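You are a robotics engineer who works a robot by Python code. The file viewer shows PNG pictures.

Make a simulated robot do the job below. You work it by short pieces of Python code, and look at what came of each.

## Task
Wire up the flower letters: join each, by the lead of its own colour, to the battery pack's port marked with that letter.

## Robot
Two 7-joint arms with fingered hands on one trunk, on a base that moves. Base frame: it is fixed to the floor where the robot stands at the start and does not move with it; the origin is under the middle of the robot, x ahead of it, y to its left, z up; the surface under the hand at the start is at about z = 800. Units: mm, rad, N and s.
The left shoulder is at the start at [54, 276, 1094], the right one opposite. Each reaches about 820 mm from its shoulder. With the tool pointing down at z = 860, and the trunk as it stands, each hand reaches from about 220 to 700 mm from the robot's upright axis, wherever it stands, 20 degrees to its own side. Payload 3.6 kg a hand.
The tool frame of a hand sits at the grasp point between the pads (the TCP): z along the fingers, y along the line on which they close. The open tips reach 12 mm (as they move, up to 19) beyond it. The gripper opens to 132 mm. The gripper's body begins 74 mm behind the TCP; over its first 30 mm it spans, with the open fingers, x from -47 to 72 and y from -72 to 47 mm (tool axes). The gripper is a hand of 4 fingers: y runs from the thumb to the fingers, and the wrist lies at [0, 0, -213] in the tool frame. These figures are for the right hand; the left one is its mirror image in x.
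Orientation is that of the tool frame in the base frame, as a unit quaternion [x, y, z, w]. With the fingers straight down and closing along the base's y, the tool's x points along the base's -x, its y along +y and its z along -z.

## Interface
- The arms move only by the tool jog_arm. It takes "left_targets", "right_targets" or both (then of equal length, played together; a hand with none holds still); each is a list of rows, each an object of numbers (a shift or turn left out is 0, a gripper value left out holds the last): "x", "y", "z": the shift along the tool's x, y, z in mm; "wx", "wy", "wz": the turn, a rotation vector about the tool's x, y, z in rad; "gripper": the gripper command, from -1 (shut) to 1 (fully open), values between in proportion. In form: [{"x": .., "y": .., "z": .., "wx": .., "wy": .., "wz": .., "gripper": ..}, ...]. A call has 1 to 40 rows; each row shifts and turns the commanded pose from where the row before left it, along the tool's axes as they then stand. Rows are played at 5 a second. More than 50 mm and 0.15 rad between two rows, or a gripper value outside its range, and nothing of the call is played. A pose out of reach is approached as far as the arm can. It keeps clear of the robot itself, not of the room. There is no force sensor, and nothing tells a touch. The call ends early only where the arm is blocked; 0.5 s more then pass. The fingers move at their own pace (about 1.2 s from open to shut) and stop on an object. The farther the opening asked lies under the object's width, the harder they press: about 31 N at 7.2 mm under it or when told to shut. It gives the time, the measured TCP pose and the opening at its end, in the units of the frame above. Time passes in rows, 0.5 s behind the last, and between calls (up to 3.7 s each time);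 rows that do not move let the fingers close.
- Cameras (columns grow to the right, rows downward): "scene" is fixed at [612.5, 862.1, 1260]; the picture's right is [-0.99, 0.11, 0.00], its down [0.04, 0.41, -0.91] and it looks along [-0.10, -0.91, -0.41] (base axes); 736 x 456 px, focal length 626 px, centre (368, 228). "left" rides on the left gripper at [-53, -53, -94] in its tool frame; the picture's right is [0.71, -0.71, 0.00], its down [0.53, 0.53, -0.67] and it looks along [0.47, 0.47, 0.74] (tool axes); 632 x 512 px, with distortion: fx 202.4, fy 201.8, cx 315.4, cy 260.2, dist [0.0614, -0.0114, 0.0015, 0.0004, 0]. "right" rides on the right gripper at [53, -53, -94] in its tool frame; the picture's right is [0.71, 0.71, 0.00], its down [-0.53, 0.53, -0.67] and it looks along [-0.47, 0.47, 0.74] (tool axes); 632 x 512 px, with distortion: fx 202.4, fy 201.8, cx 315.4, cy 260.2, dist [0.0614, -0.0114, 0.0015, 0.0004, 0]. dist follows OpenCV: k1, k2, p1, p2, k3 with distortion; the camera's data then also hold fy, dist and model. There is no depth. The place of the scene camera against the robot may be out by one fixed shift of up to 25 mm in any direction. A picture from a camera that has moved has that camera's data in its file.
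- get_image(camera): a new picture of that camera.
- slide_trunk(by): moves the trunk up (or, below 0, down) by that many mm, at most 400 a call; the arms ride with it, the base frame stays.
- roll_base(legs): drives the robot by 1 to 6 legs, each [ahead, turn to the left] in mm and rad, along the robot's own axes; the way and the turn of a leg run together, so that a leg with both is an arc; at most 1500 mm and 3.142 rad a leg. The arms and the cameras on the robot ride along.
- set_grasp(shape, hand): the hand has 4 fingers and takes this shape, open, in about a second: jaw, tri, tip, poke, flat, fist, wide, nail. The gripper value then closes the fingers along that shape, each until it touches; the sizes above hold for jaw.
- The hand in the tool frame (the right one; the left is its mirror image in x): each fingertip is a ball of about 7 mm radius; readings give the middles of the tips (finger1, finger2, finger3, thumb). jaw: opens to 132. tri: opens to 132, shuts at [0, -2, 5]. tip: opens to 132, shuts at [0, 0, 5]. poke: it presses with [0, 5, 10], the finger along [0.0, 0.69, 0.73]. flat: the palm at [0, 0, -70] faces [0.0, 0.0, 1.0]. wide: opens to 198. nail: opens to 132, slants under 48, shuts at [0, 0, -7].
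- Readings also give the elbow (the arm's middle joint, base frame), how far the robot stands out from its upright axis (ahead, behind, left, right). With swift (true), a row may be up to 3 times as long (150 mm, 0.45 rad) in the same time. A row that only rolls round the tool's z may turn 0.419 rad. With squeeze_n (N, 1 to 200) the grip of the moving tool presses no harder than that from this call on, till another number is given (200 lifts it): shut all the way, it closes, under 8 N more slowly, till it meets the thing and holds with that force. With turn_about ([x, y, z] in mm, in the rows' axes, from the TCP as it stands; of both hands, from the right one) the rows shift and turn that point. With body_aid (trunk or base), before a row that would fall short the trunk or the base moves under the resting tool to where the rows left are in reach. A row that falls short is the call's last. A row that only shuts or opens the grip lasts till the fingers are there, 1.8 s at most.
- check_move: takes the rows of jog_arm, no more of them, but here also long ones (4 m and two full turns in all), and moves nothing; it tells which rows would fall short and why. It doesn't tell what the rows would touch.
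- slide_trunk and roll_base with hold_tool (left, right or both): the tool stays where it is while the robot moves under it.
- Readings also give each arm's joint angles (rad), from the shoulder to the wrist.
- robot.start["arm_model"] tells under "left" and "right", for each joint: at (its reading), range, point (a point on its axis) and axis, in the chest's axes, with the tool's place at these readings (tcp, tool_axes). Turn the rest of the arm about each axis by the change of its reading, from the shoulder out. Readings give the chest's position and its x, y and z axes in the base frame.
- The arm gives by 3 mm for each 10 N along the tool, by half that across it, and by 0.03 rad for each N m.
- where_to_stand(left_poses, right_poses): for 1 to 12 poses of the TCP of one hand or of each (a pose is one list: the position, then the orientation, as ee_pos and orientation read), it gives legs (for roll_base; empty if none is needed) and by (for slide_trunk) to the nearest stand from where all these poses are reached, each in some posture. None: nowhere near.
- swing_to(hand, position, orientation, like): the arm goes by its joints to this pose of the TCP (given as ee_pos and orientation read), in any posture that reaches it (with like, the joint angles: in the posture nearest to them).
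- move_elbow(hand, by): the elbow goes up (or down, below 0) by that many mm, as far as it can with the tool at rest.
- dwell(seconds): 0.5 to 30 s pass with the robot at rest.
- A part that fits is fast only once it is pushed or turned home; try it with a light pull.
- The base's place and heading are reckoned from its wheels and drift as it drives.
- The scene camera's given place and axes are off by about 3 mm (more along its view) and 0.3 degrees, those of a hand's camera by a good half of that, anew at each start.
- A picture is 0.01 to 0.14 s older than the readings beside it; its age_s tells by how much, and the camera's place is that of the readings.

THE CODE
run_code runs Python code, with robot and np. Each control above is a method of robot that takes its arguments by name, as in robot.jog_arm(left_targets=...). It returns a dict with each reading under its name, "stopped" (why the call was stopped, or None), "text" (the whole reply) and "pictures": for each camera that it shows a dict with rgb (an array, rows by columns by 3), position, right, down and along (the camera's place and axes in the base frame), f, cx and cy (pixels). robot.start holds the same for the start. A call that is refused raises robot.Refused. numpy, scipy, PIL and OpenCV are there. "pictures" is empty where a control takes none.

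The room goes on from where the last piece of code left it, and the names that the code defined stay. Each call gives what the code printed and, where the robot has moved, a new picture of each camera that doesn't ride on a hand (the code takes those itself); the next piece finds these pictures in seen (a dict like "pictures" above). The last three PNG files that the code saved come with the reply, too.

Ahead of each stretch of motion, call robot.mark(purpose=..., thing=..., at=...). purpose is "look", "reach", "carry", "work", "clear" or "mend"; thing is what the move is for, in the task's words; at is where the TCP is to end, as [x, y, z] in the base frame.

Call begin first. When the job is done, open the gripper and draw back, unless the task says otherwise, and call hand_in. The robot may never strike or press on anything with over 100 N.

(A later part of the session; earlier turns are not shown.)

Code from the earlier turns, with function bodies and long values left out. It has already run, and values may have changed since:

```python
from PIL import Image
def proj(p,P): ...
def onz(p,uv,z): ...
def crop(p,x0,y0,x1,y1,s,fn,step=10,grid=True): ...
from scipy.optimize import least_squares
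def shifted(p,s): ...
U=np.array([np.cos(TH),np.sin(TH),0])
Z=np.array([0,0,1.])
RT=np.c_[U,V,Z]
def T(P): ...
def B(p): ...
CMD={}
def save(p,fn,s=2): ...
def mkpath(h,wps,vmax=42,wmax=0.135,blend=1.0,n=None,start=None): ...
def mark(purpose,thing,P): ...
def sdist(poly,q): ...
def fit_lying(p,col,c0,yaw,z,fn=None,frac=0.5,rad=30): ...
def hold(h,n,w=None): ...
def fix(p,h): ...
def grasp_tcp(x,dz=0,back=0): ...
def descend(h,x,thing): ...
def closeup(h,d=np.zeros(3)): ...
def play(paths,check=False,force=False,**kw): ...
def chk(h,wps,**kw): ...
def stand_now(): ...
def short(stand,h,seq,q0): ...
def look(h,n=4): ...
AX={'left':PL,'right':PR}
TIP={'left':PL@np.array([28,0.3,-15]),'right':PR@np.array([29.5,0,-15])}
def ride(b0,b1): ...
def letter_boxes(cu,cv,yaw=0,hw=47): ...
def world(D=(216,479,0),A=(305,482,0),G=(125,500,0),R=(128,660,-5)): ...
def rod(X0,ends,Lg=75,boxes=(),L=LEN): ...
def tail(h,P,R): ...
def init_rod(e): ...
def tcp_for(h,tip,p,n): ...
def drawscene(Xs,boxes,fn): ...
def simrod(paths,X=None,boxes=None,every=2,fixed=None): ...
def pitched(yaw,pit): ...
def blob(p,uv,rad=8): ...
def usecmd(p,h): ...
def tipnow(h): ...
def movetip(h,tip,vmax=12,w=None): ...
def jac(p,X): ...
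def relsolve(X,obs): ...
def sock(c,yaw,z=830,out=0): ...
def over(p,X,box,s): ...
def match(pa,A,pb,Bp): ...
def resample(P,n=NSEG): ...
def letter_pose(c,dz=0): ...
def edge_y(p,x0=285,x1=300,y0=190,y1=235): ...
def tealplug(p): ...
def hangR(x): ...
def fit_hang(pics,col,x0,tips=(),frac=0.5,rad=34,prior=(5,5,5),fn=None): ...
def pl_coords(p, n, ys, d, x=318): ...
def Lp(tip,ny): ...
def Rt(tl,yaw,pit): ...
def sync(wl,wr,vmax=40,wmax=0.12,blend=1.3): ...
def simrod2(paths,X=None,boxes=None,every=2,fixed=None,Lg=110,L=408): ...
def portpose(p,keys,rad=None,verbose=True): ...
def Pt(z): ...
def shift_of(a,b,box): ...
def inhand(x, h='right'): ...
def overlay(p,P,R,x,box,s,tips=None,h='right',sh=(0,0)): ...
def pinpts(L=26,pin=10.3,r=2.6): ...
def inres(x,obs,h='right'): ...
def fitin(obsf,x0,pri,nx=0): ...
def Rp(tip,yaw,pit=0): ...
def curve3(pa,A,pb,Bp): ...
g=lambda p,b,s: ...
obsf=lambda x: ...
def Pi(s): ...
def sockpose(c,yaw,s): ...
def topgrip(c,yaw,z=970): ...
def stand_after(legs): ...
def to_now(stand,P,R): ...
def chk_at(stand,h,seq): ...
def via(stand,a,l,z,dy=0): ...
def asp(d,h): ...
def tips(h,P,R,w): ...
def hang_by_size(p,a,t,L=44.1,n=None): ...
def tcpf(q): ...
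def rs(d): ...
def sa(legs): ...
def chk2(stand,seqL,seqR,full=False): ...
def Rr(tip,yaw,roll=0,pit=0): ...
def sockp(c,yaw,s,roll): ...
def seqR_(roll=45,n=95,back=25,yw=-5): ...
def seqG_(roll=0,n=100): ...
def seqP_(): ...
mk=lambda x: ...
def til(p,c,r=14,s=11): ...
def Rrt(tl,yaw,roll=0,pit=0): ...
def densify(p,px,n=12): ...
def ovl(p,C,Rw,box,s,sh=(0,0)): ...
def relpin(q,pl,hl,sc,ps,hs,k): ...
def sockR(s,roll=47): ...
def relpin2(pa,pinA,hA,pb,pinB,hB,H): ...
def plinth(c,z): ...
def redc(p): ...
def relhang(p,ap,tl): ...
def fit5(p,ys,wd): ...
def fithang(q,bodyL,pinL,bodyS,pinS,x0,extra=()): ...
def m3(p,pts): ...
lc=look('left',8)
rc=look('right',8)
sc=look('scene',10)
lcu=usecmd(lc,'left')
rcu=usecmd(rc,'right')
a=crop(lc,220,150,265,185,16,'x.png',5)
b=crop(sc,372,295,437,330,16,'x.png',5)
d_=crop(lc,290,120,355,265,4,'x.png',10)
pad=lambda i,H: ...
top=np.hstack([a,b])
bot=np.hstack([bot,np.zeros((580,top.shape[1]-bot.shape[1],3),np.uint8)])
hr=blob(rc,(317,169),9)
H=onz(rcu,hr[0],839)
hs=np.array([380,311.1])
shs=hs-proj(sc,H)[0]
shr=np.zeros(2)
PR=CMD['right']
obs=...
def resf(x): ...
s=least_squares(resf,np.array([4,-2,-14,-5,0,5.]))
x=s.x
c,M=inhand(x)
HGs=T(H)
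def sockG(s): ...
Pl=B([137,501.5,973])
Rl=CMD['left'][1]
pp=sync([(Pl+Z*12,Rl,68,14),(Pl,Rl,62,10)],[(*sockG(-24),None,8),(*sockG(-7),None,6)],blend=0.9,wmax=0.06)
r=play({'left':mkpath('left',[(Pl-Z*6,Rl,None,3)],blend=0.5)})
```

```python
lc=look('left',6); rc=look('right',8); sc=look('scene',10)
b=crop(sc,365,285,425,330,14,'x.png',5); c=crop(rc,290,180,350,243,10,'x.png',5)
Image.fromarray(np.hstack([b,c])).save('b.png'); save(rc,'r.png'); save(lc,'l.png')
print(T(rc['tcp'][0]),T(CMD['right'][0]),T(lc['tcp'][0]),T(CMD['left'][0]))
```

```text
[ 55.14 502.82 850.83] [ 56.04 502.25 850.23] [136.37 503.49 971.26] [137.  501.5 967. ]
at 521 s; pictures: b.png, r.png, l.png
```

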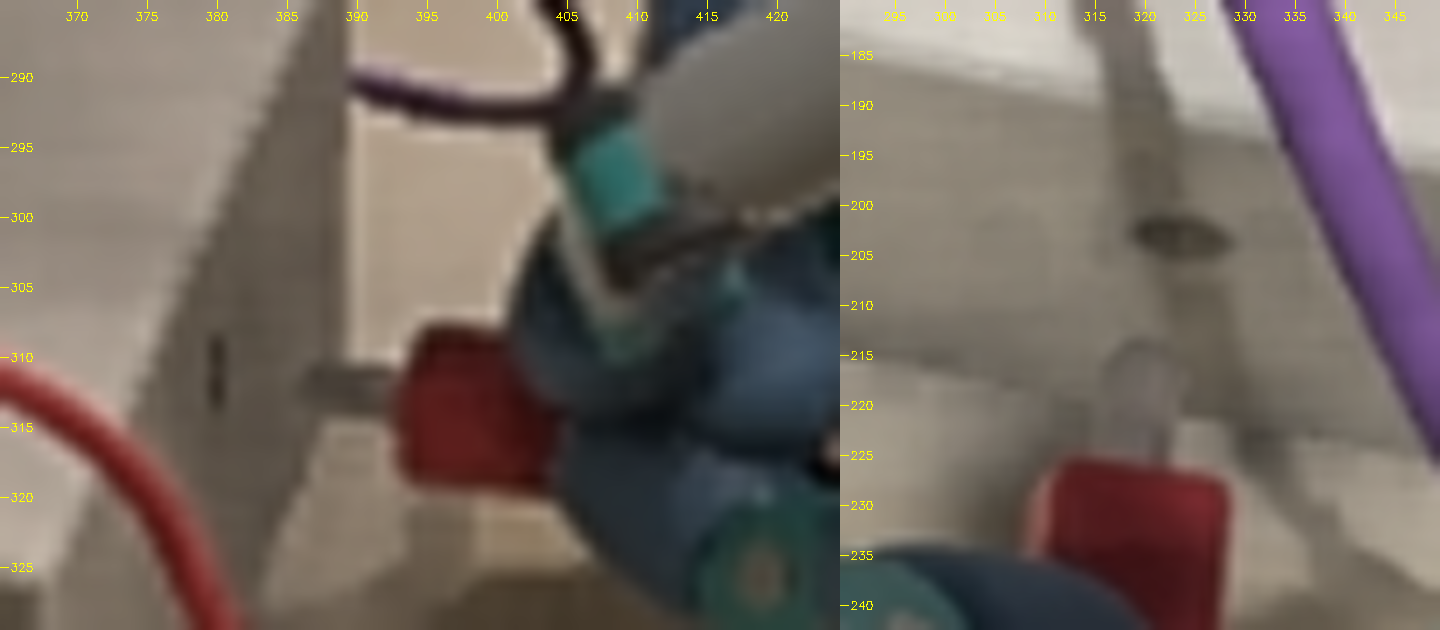

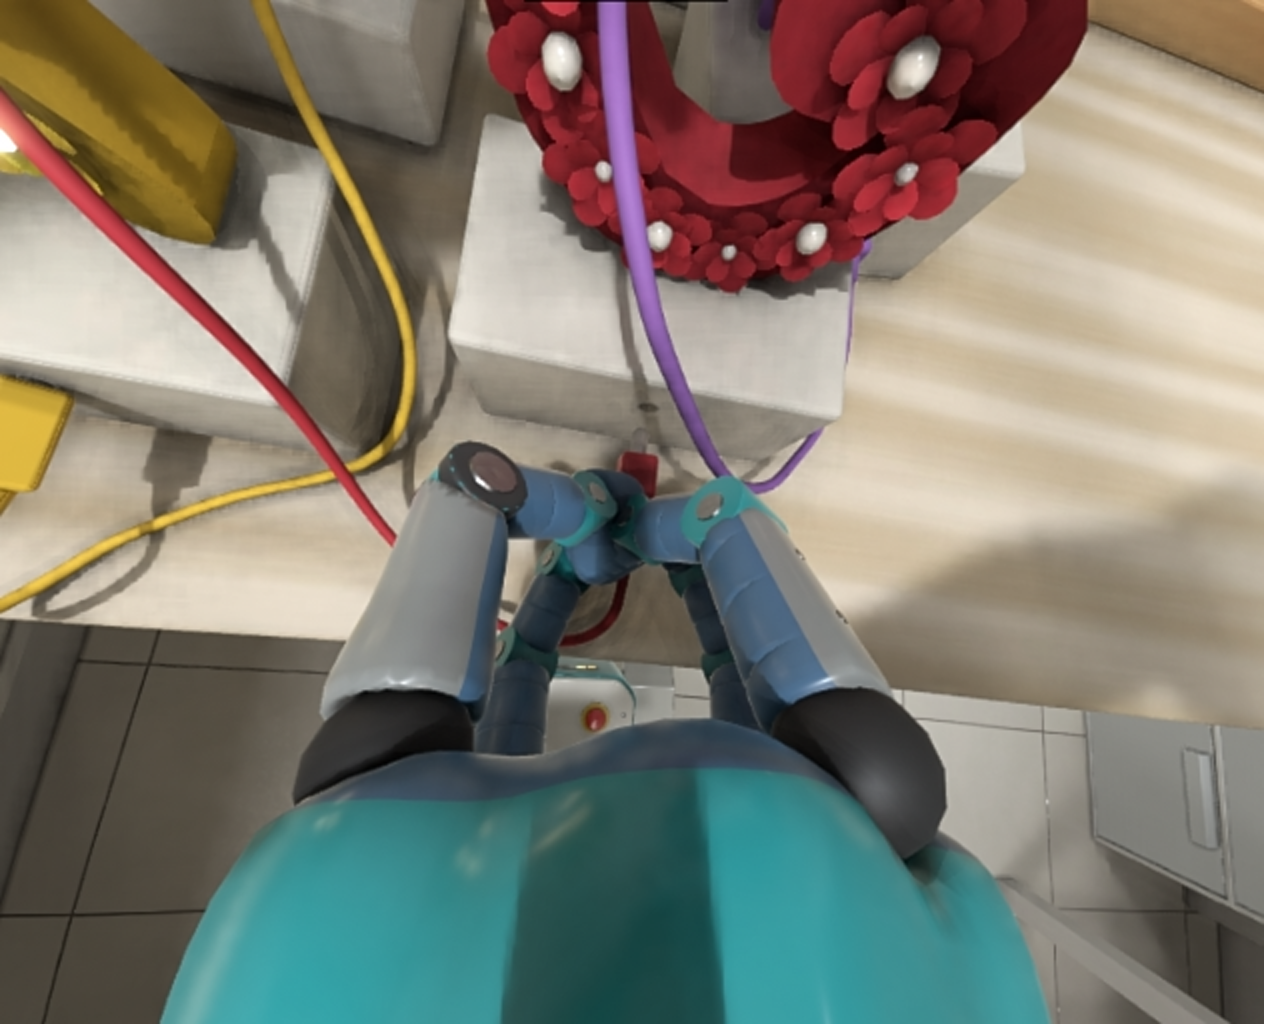

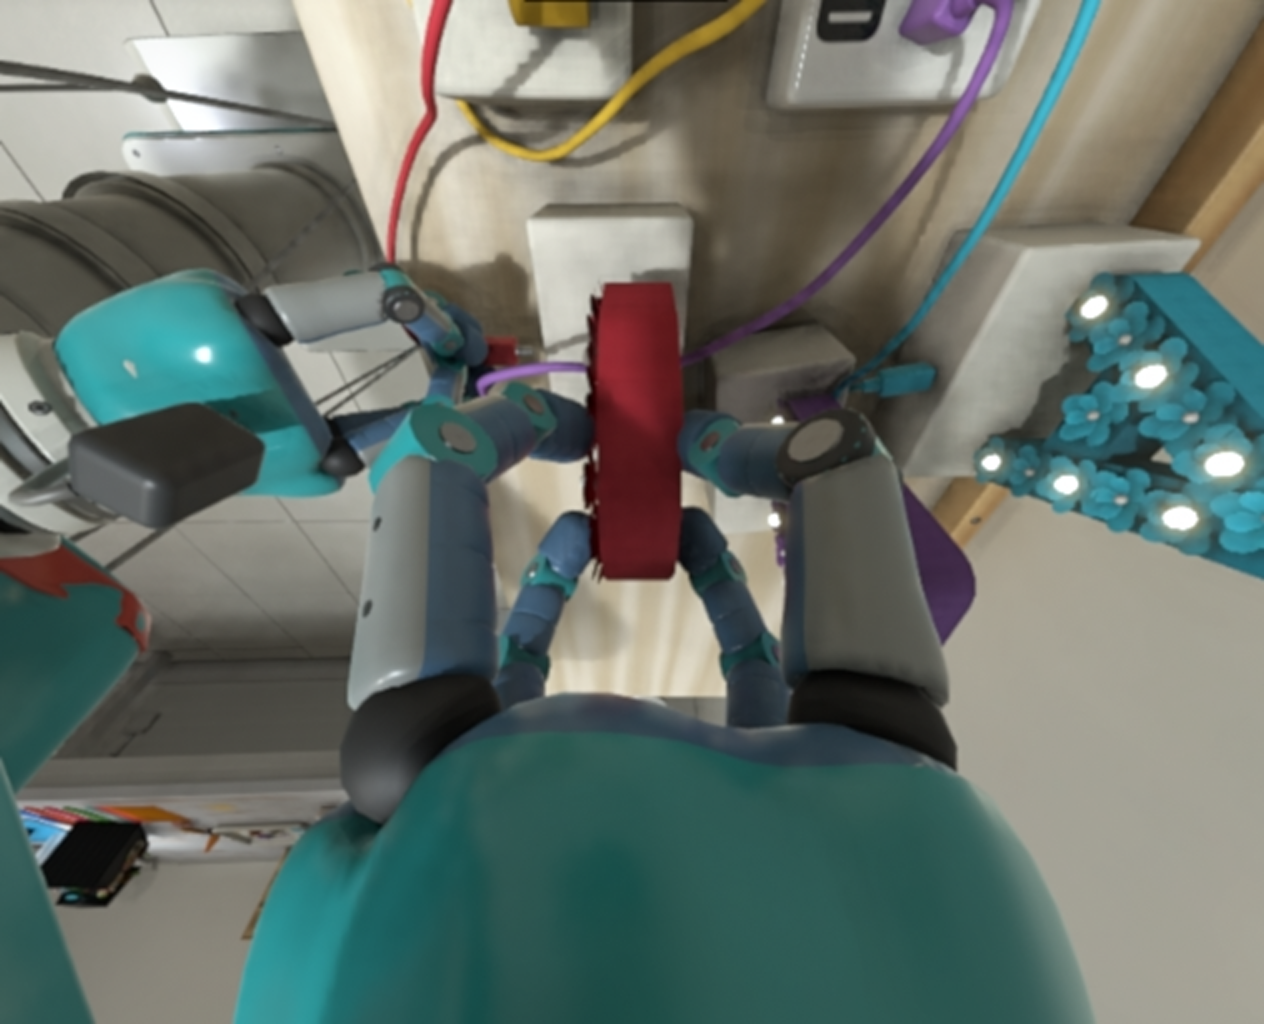

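```python
rcu=usecmd(rc,'right')
d,e=relpin2(rcu,(319.7,213.4),np.array([323.7,203.2]),sc,(386.0,311.9),np.array([380,311.1]),B(HGs)); print(d@RT,e)
print(T(onz(rcu,(323.7,203.2),839)),tipnow('right'))
print(chk('right',[(CMD['right'][0]+U*26,CMD['right'][1])],vmax=4))
```

```text
[-8.1   2.05  1.41] [array([-0. ,  0.1]), array([-0. , -0.1])]
[ 90.68 497.92 839.  ] [ 83.5  499.51 839.  ]
every row is in reach
at 523 s; pictures: scene
```

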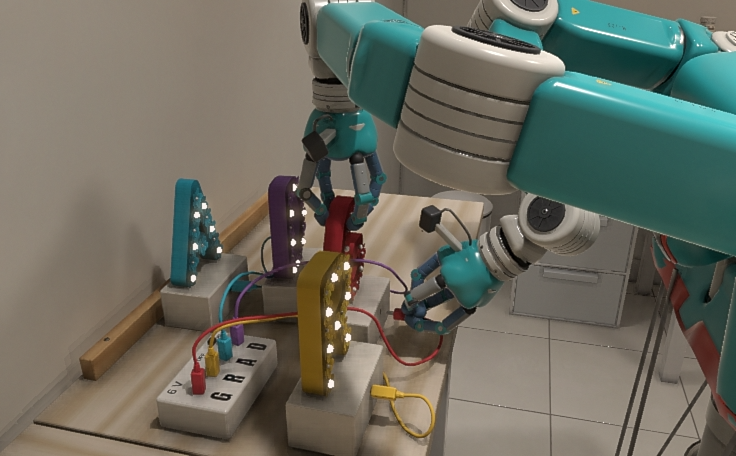

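```python
P,R=CMD['right']; PS0=P+RT@np.array([0,-2.0,-1.3])
mark('work','red plug into the socket of G',PS0+U*5)
r=play({'right':mkpath('right',[(PS0+U*5,R,None,2.2)],blend=0.4)})
```

```text
right tcp [ 62.9 500.8 848.8] err [ 1.86  0.55 -0.13] rot [0. 2. 2.] gap 22.4 q [ 1.99  0.2  -1.87  1.9   0.94 -1.43 -1.78] el [ -31.  292. 1174.]
at 524 s; pictures: scene
```

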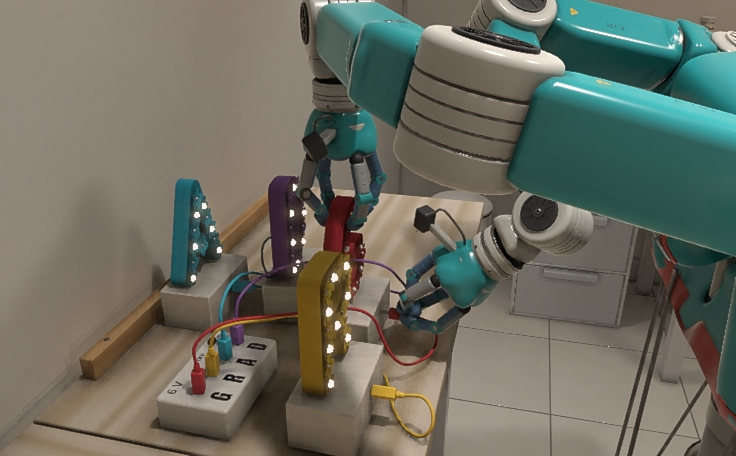

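```python
rc=look('right',8); sc=look('scene',10)
b=crop(sc,370,295,410,325,21,'x.png',5); c=crop(rc,300,195,345,240,14,'x.png',5)
Image.fromarray(np.hstack([b,c])).save('b.png')
```

```text
at 528 s; pictures: x.png, b.png
```

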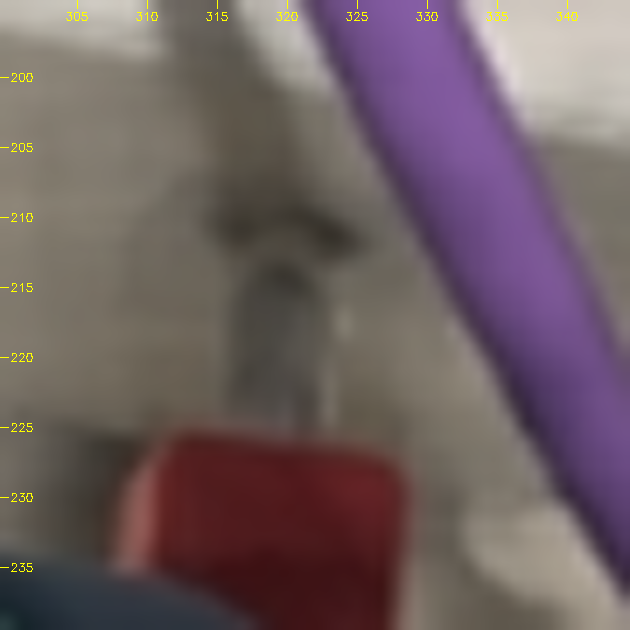

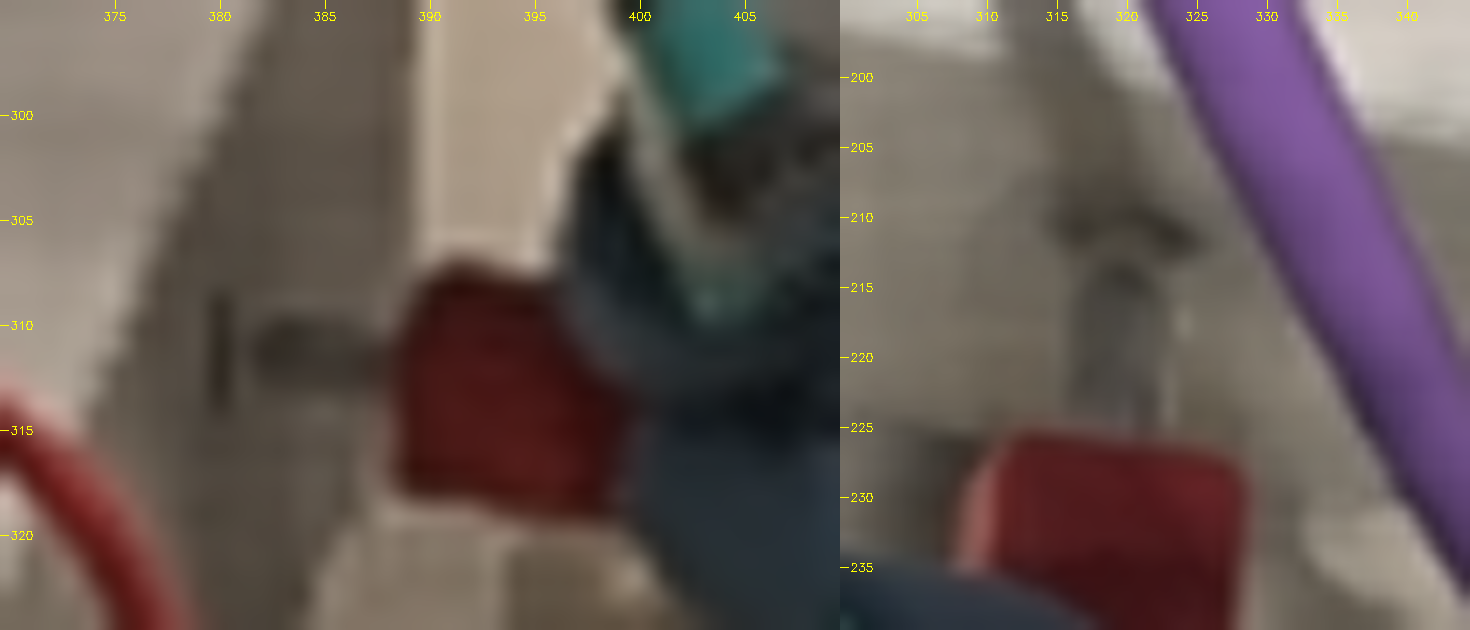

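```python
mark('work','red plug into the socket of G',PS0+U*15)
r=play({'right':mkpath('right',[(PS0+U*15,R,None,2.5)],blend=0.5)}); print(r['right_fingertips'])
```

```text
right tcp [ 67.88 501.24 848.7 ] err [-3.16  0.99 -0.23] rot [1. 4. 1.] gap 16.5 q [ 1.98  0.2  -1.87  1.89  0.94 -1.42 -1.8 ] el [ -25.  289. 1170.]
[[-14.0, -0.1, -14.7], [-0.2, 15.2, 4.0], [-9.5, -0.2, 1.3], [0.2, -0.4, -2.5]]
at 530 s; pictures: scene
```

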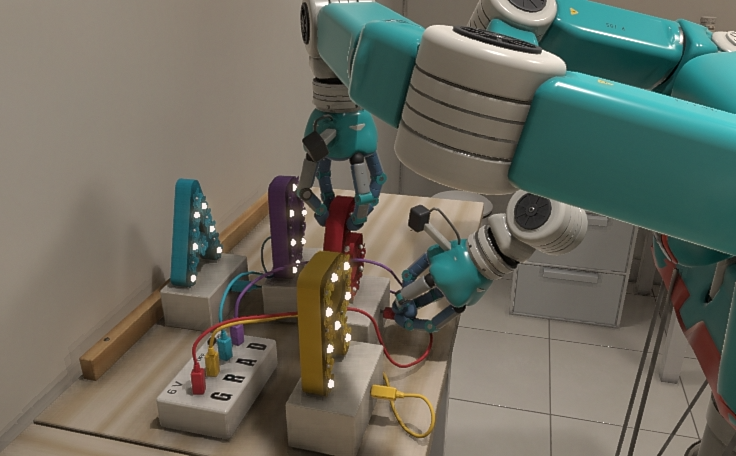

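```python
rc=look('right',6); sc=look('scene',6)
b=crop(sc,370,295,410,325,21,'x.png',5); c=crop(rc,300,195,345,240,14,'x.png',5)
Image.fromarray(np.hstack([b,c])).save('b.png')
```

```text
at 532 s; pictures: x.png, b.png
```

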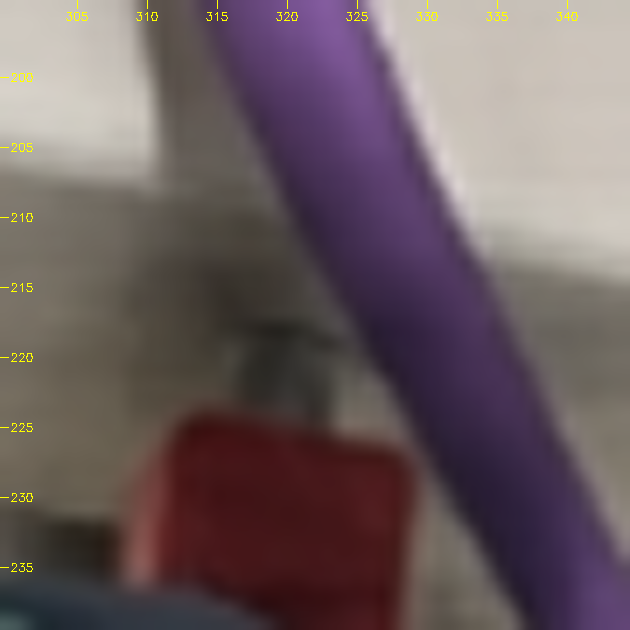

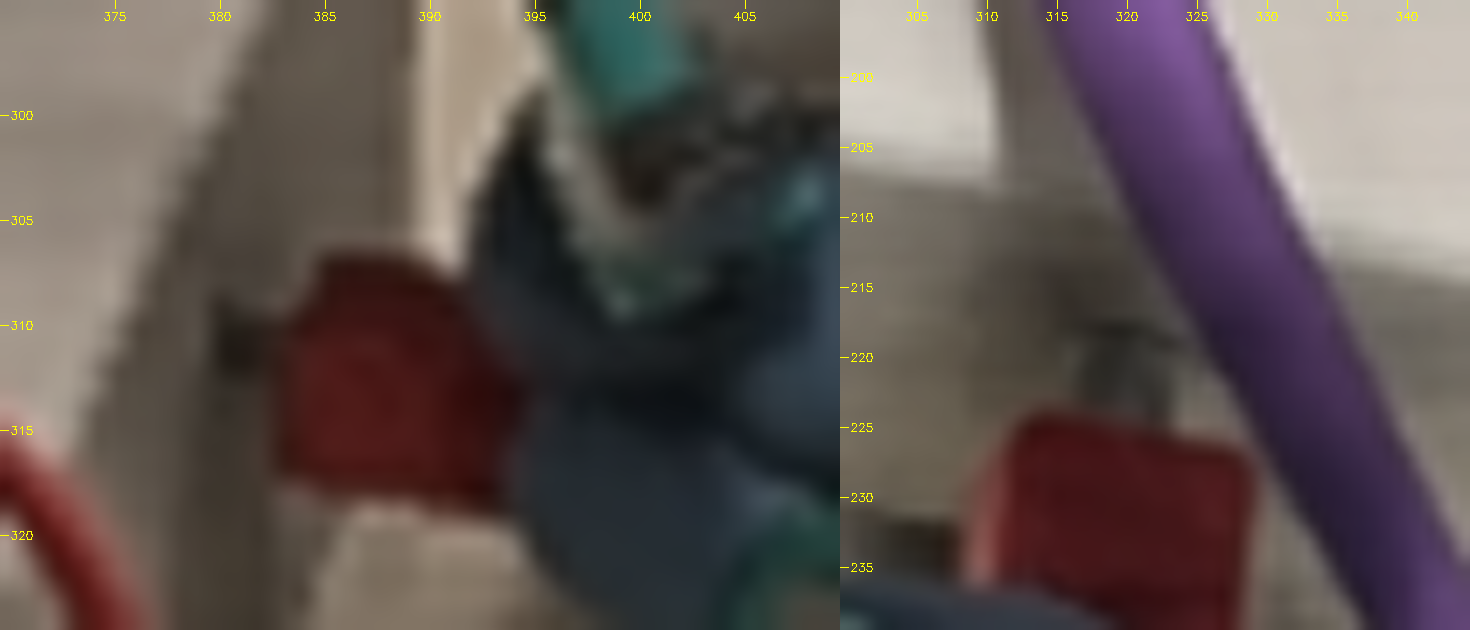

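```python
mark('work','red plug into the socket of G',PS0+U*23.5)
r=play({'right':mkpath('right',[(PS0+U*23.5,R,None,2.5)],blend=0.5)}); print(r['right_fingertips'])
```

```text
right tcp [ 72.93 500.95 850.3 ] err [-6.61  0.7   1.37] rot [2. 9. 5.] gap 15.7 q [ 1.98  0.21 -1.87  1.87  0.94 -1.4  -1.82] el [ -26.  288. 1169.]
[[-13.6, -0.5, -15.0], [0.2, 16.5, 3.8], [-9.5, 0.1, 2.3], [-0.5, -0.9, -3.4]]
at 534 s; pictures: scene
```

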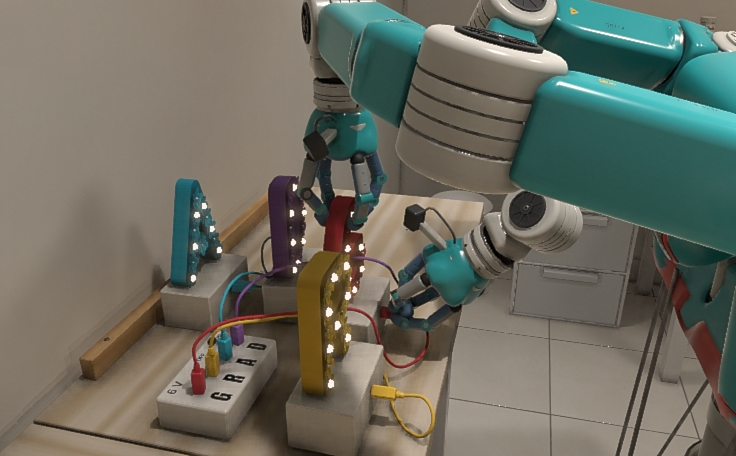

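```python
rc=look('right',6); sc=look('scene',6)
b=crop(sc,370,295,410,325,21,'x.png',5); c=crop(rc,300,195,345,240,14,'x.png',5)
Image.fromarray(np.hstack([b,c])).save('b.png'); save(rc,'r.png'); print((rc['tcp'][0]-CMD['right'][0])@RT)
```

```text
[-6.41  0.58  1.06]
at 538 s; pictures: x.png, b.png, r.png
```

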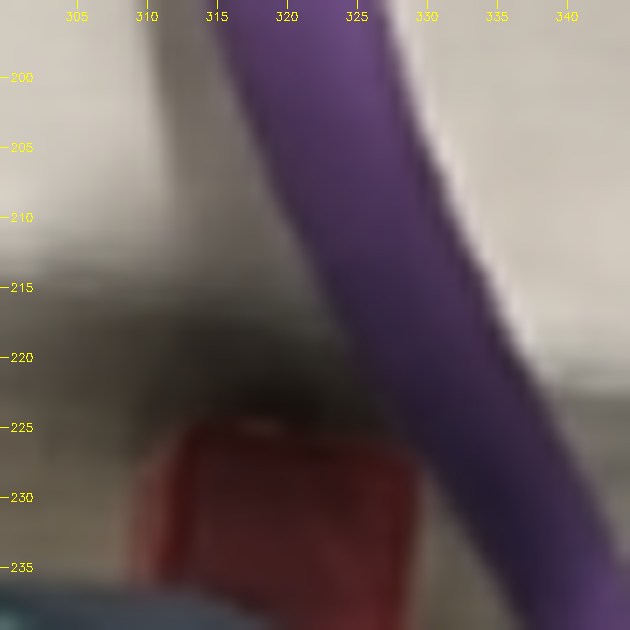

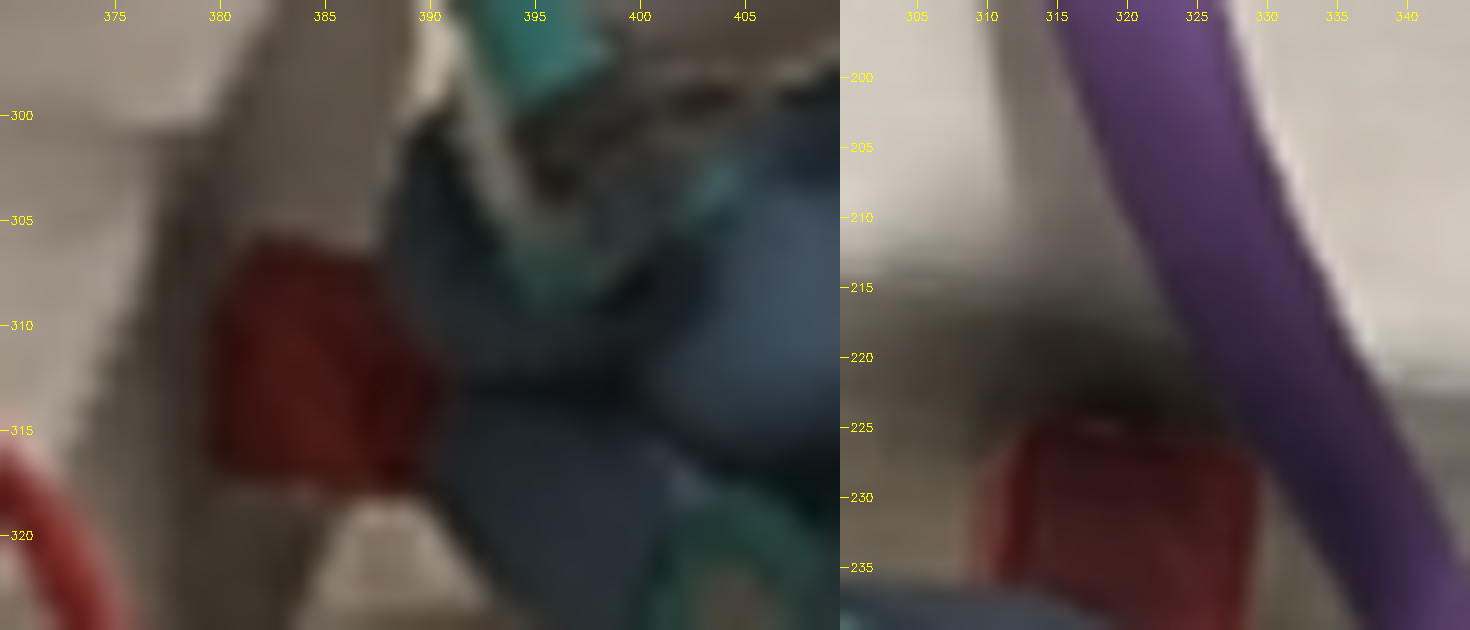

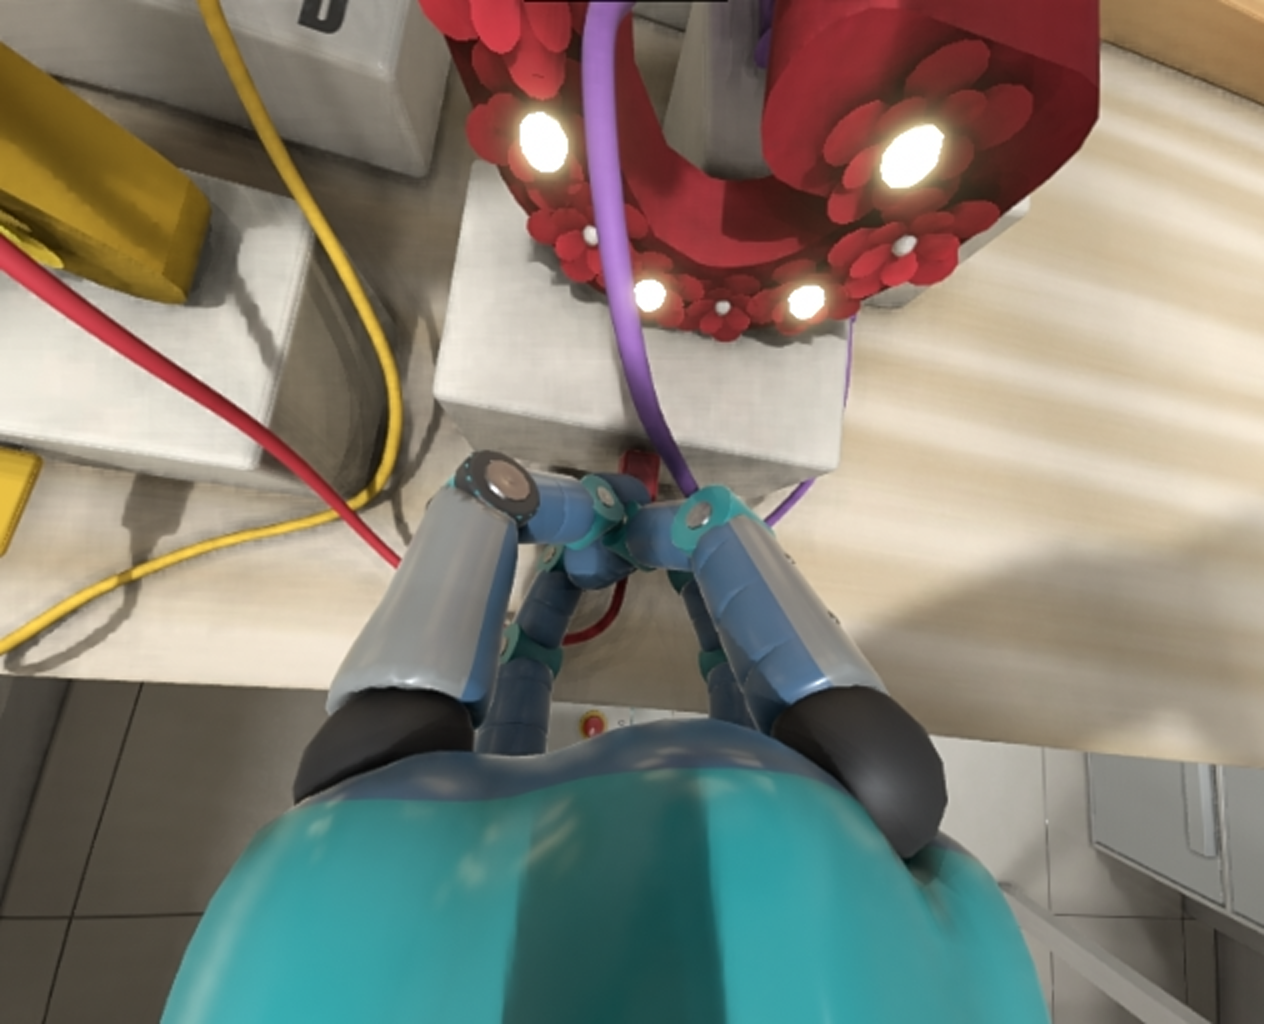

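```python
mark('work','red plug in the socket of G (light pull)',PS0+U*15)
r=play({'right':mkpath('right',[(PS0+U*15,R,None,3)],blend=0.5)})
sc=look('scene',4); crop(sc,330,230,430,335,8,'b.png',10)
```

```text
right tcp [ 72.7 499.9 849.9] err [ 1.66 -0.35  0.97] rot [ 2. -1.  2.] gap 15.8 q [ 1.98  0.21 -1.87  1.89  0.94 -1.41 -1.8 ] el [ -26.  288. 1169.]
at 540 s; pictures: scene, b.png
```

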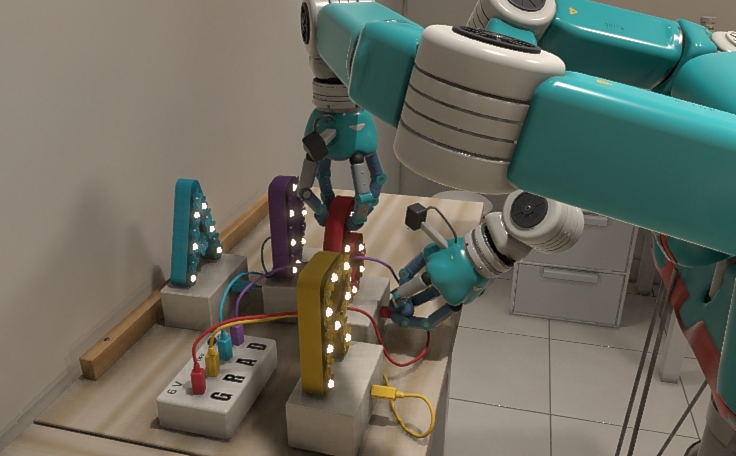

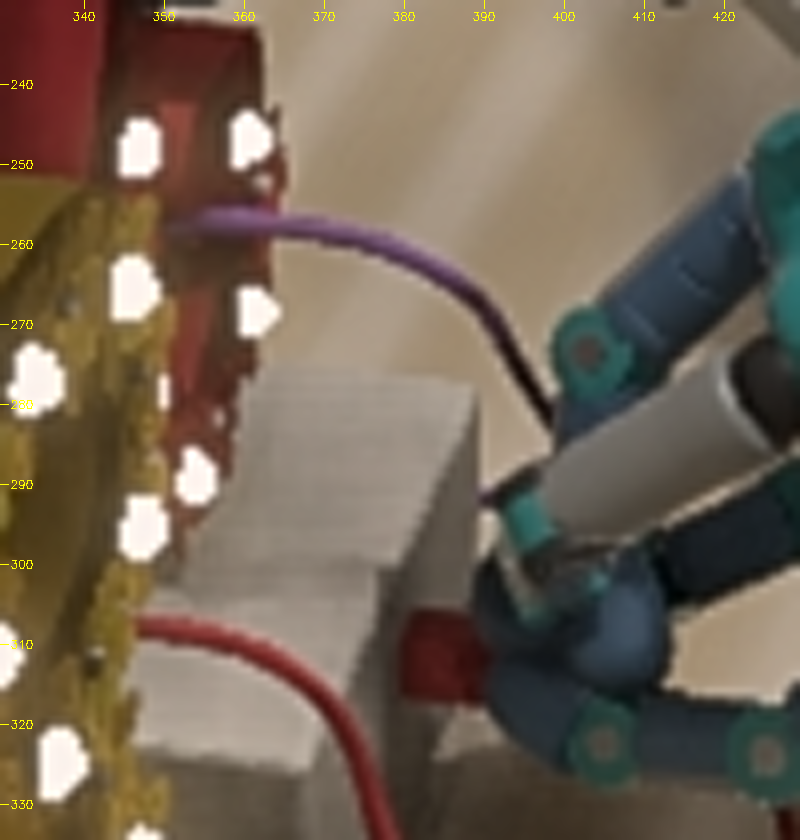

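```python
Pn=PS0+U*16
mark('clear','red plug in the socket of G',Pn-R[:,2]*45)
r=play({'right':[(Pn,R,16),(Pn,R,26),(Pn-U*0.6,R,30)]}); ft=np.array(r['right_fingertips']); print(ft)
rc=look('right',3); save(rc,'r.png')
```

```text
right tcp [ 72.14 499.14 849.6 ] err [ 0.69 -1.11  0.67] rot [-1. -0. -1.] gap 29.3 q [ 1.98  0.21 -1.87  1.89  0.94 -1.41 -1.8 ] el [ -26.  288. 1169.]
[[ 23.   -0.1   4.8]
 [ -0.4  22.    5.3]
 [-21.2   0.1   5.3]
 [  0.  -20.7   5.2]]
at 542 s; pictures: scene, r.png
```

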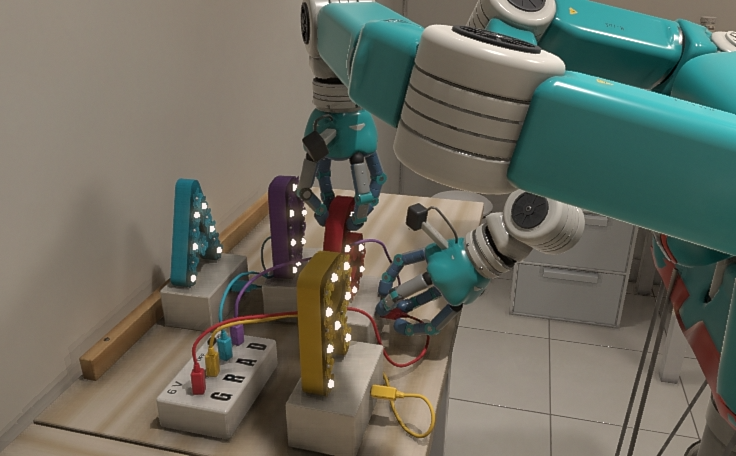

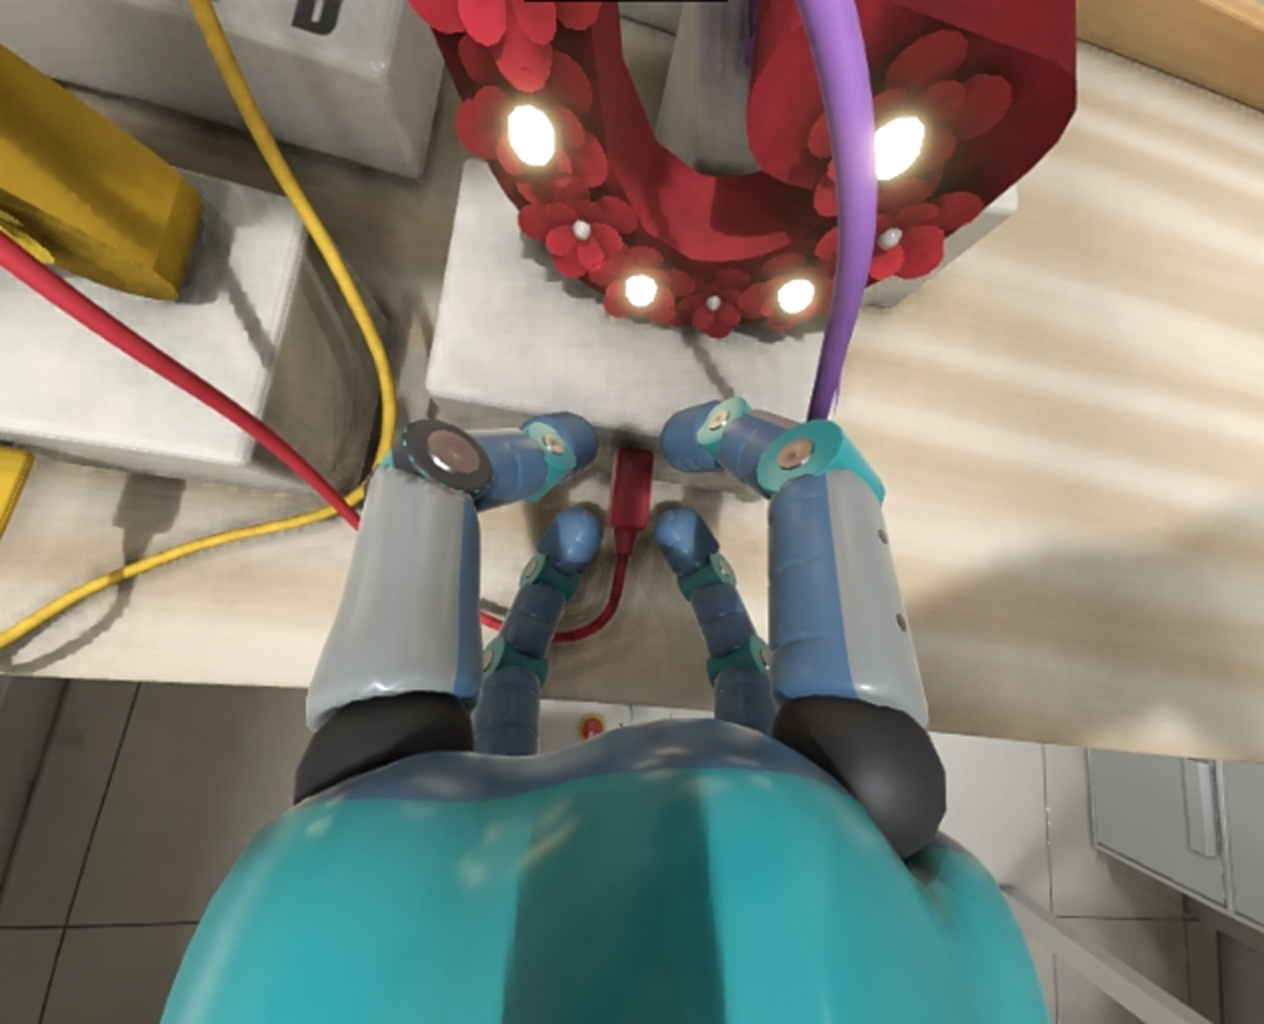

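```python
P,R=CMD['right']; Pl,Rl=CMD['left']; Pu=Pl+Z*5
mark('clear','red plug and letter G',P-R[:,2]*55+Z*8)
r=play({'right':mkpath('right',[(P-R[:,2]*15,R,30,7),(P-R[:,2]*55+Z*8,R,36,14)],blend=0.7),'left':[(Pl,Rl,0)]*3+[(Pl+Z*k,Rl,0) for k in (2,4,5)]})
r=play({'left':[(Pu,Rl,66)]}); ft=np.array(r['left_fingertips']); print(ft)
```

```text
right tcp [ 30.66 500.88 892.7 ] err [ 1.11 -0.9   0.16] rot [-1. -0. -1.] gap 34.7 q [ 2.08  0.23 -1.77  2.01  1.04 -1.51 -1.76] el [ -38.  294. 1200.]
left tcp [136.23 504.09 971.6 ] err [-0.77  2.59 -0.4 ] rot [ 4.  1. -4.] gap 37.5 q [ 1.83  0.45 -1.32  1.16 -1.35  1.64  1.85] el [ -27.  739. 1161.]
left tcp [136.76 503.01 973.3 ] err [-0.24  1.51  1.3 ] rot [ 4.  1. -4.] gap 66.5 q [ 1.84  0.44 -1.32  1.16 -1.35  1.64  1.85] el [ -29.  738. 1163.]
[[-39.8  -0.2   4.8]
 [  0.8  39.5   5. ]
 [ 40.   -0.1   4.9]
 [  0.6 -39.9   4.9]]
at 546 s; pictures: scene
```

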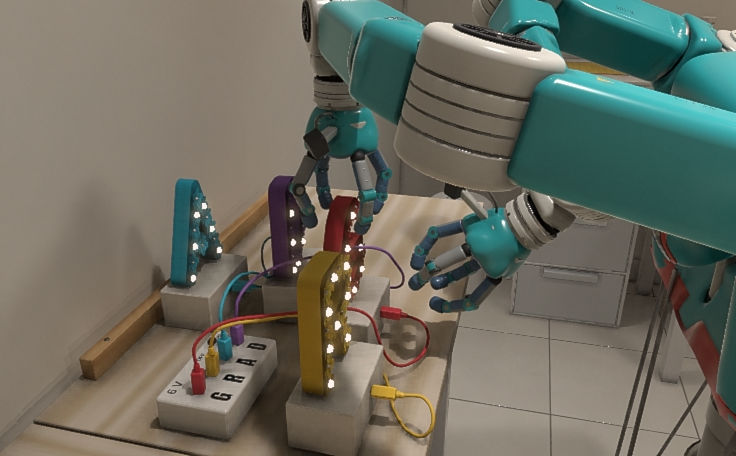

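```python
lc=look('left',3); rc=look('right',3); save(lc,'l.png'); save(rc,'r.png')
P,R=CMD['right']; Pl,Rl=CMD['left']
wl=[(Pl+Z*45,Rl,68,16),(B([100,560,1085]),Rl,100)]; wr=[(P+RT@np.array([-8,-25,35]),R,50,16),(B([10,380,1000]),R,100)]
pp=sync(wl,wr,vmax=28); play(pp,check=True)
```

```text
10 rows: every row is in reach
left fingertips at the last pose, as now bent (base frame): [[529.0, 287.0, 1080.0], [509.0, 235.0, 1080.0], [561.0, 214.0, 1080.0], [582.0, 266.0, 1080.0]]
right fingertips at the last pose, as now bent (base frame): [[407.0, 95.0, 1012.0], [384.0, 96.0, 987.0], [392.0, 129.0, 980.0], [415.0, 128.0, 1007.0]]
at 546 s; pictures: scene, l.png, r.png
```

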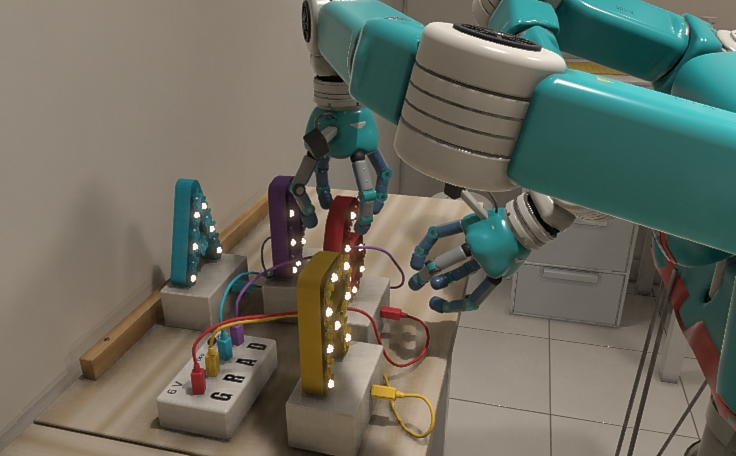

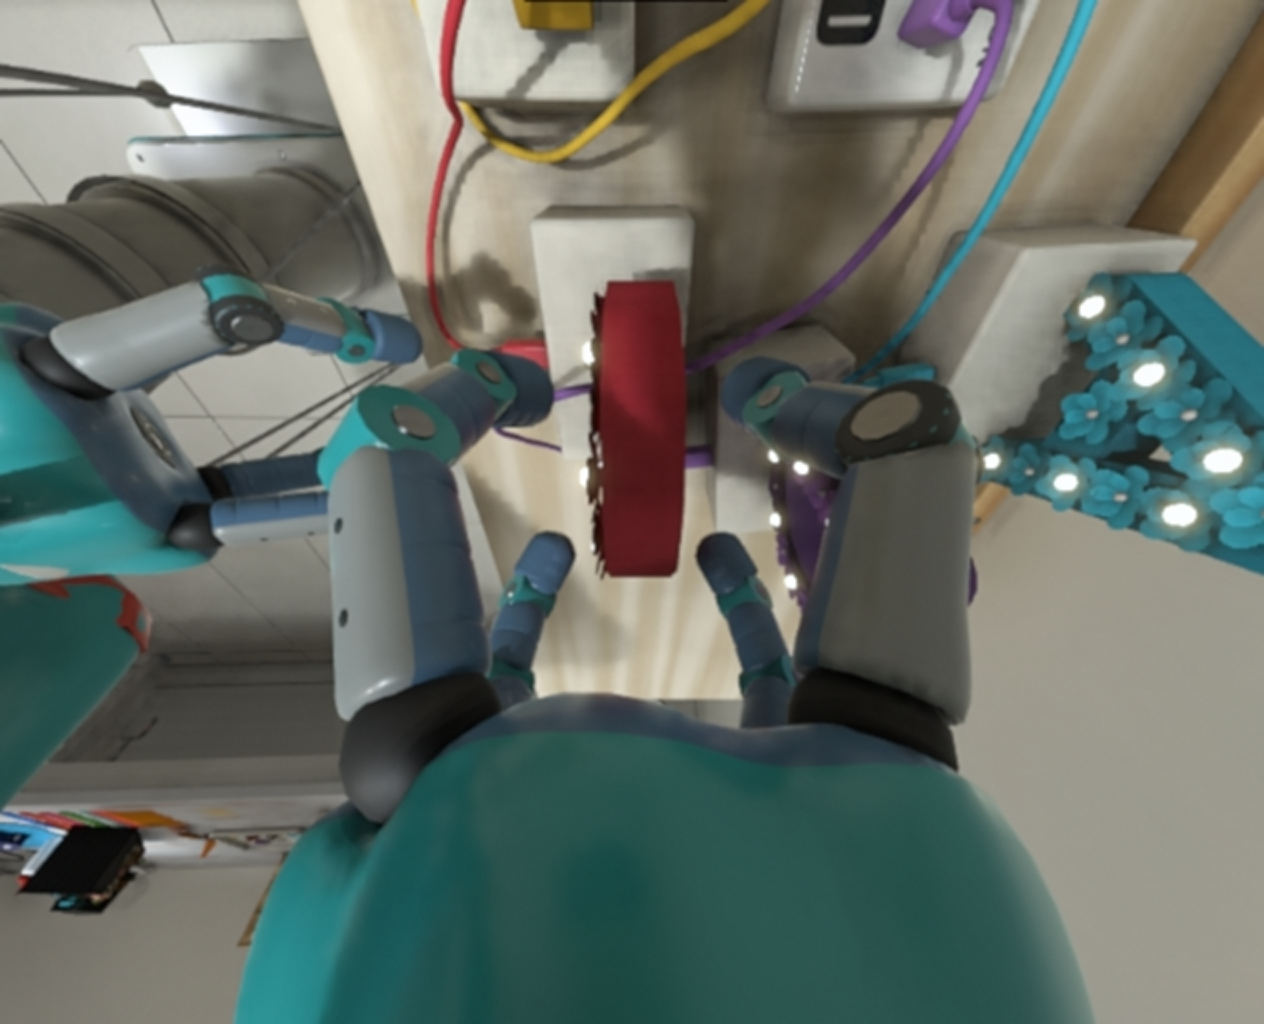

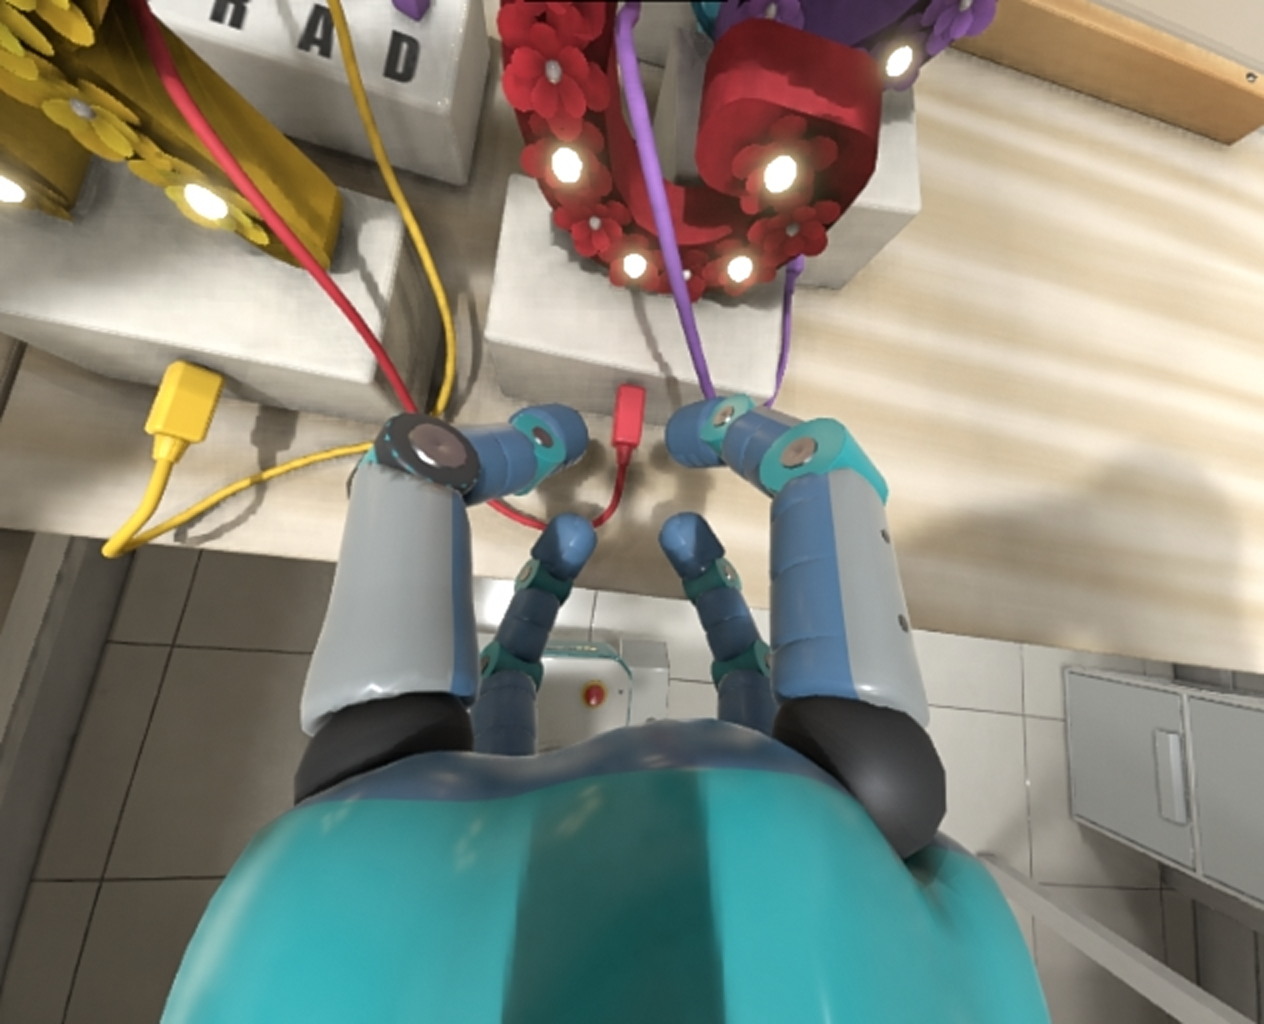

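```python
mark('clear','the wired letters',pp['right'][-1][0])
r=play(pp)
```

```text
left tcp [  98.7   562.54 1084.9 ] err [-1.3   2.54 -0.1 ] rot [ 4.  1. -4.] gap 98.0 q [ 1.99  0.68 -1.28  1.32 -1.18  1.78  1.86] el [ -57.  797. 1229.]
right tcp [  9.98 379.54 999.7 ] err [-0.02 -0.46 -0.3 ] rot [-1.  2. -1.] gap 97.0 q [ 2.23  0.74 -1.67  2.46  1.19 -1.52 -1.87] el [ -69.  150. 1284.]
at 548 s; pictures: scene
```

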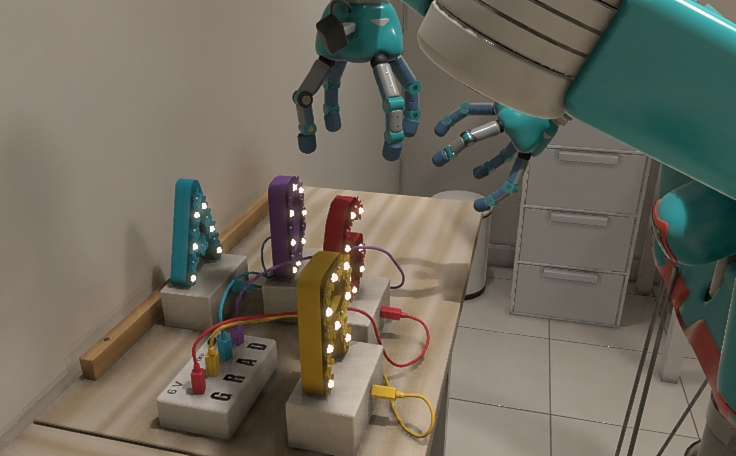

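```python
lc=look('left',6); rc=look('right',6); sc=look('scene',8); save(lc,'l.png'); save(rc,'r.png')
s0_=dict(sc); s0_['rgb']=robot.start['pictures']['scene']['rgb']
Image.fromarray(np.hstack([crop(s0_,140,160,450,456,3,'x.png',grid=False),crop(sc,140,160,450,456,3,'x.png',grid=False)])).save('s.png')
save(lc,'l.png'); save(rc,'r.png')
```

```text
at 548 s; pictures: s.png, l.png, r.png
```

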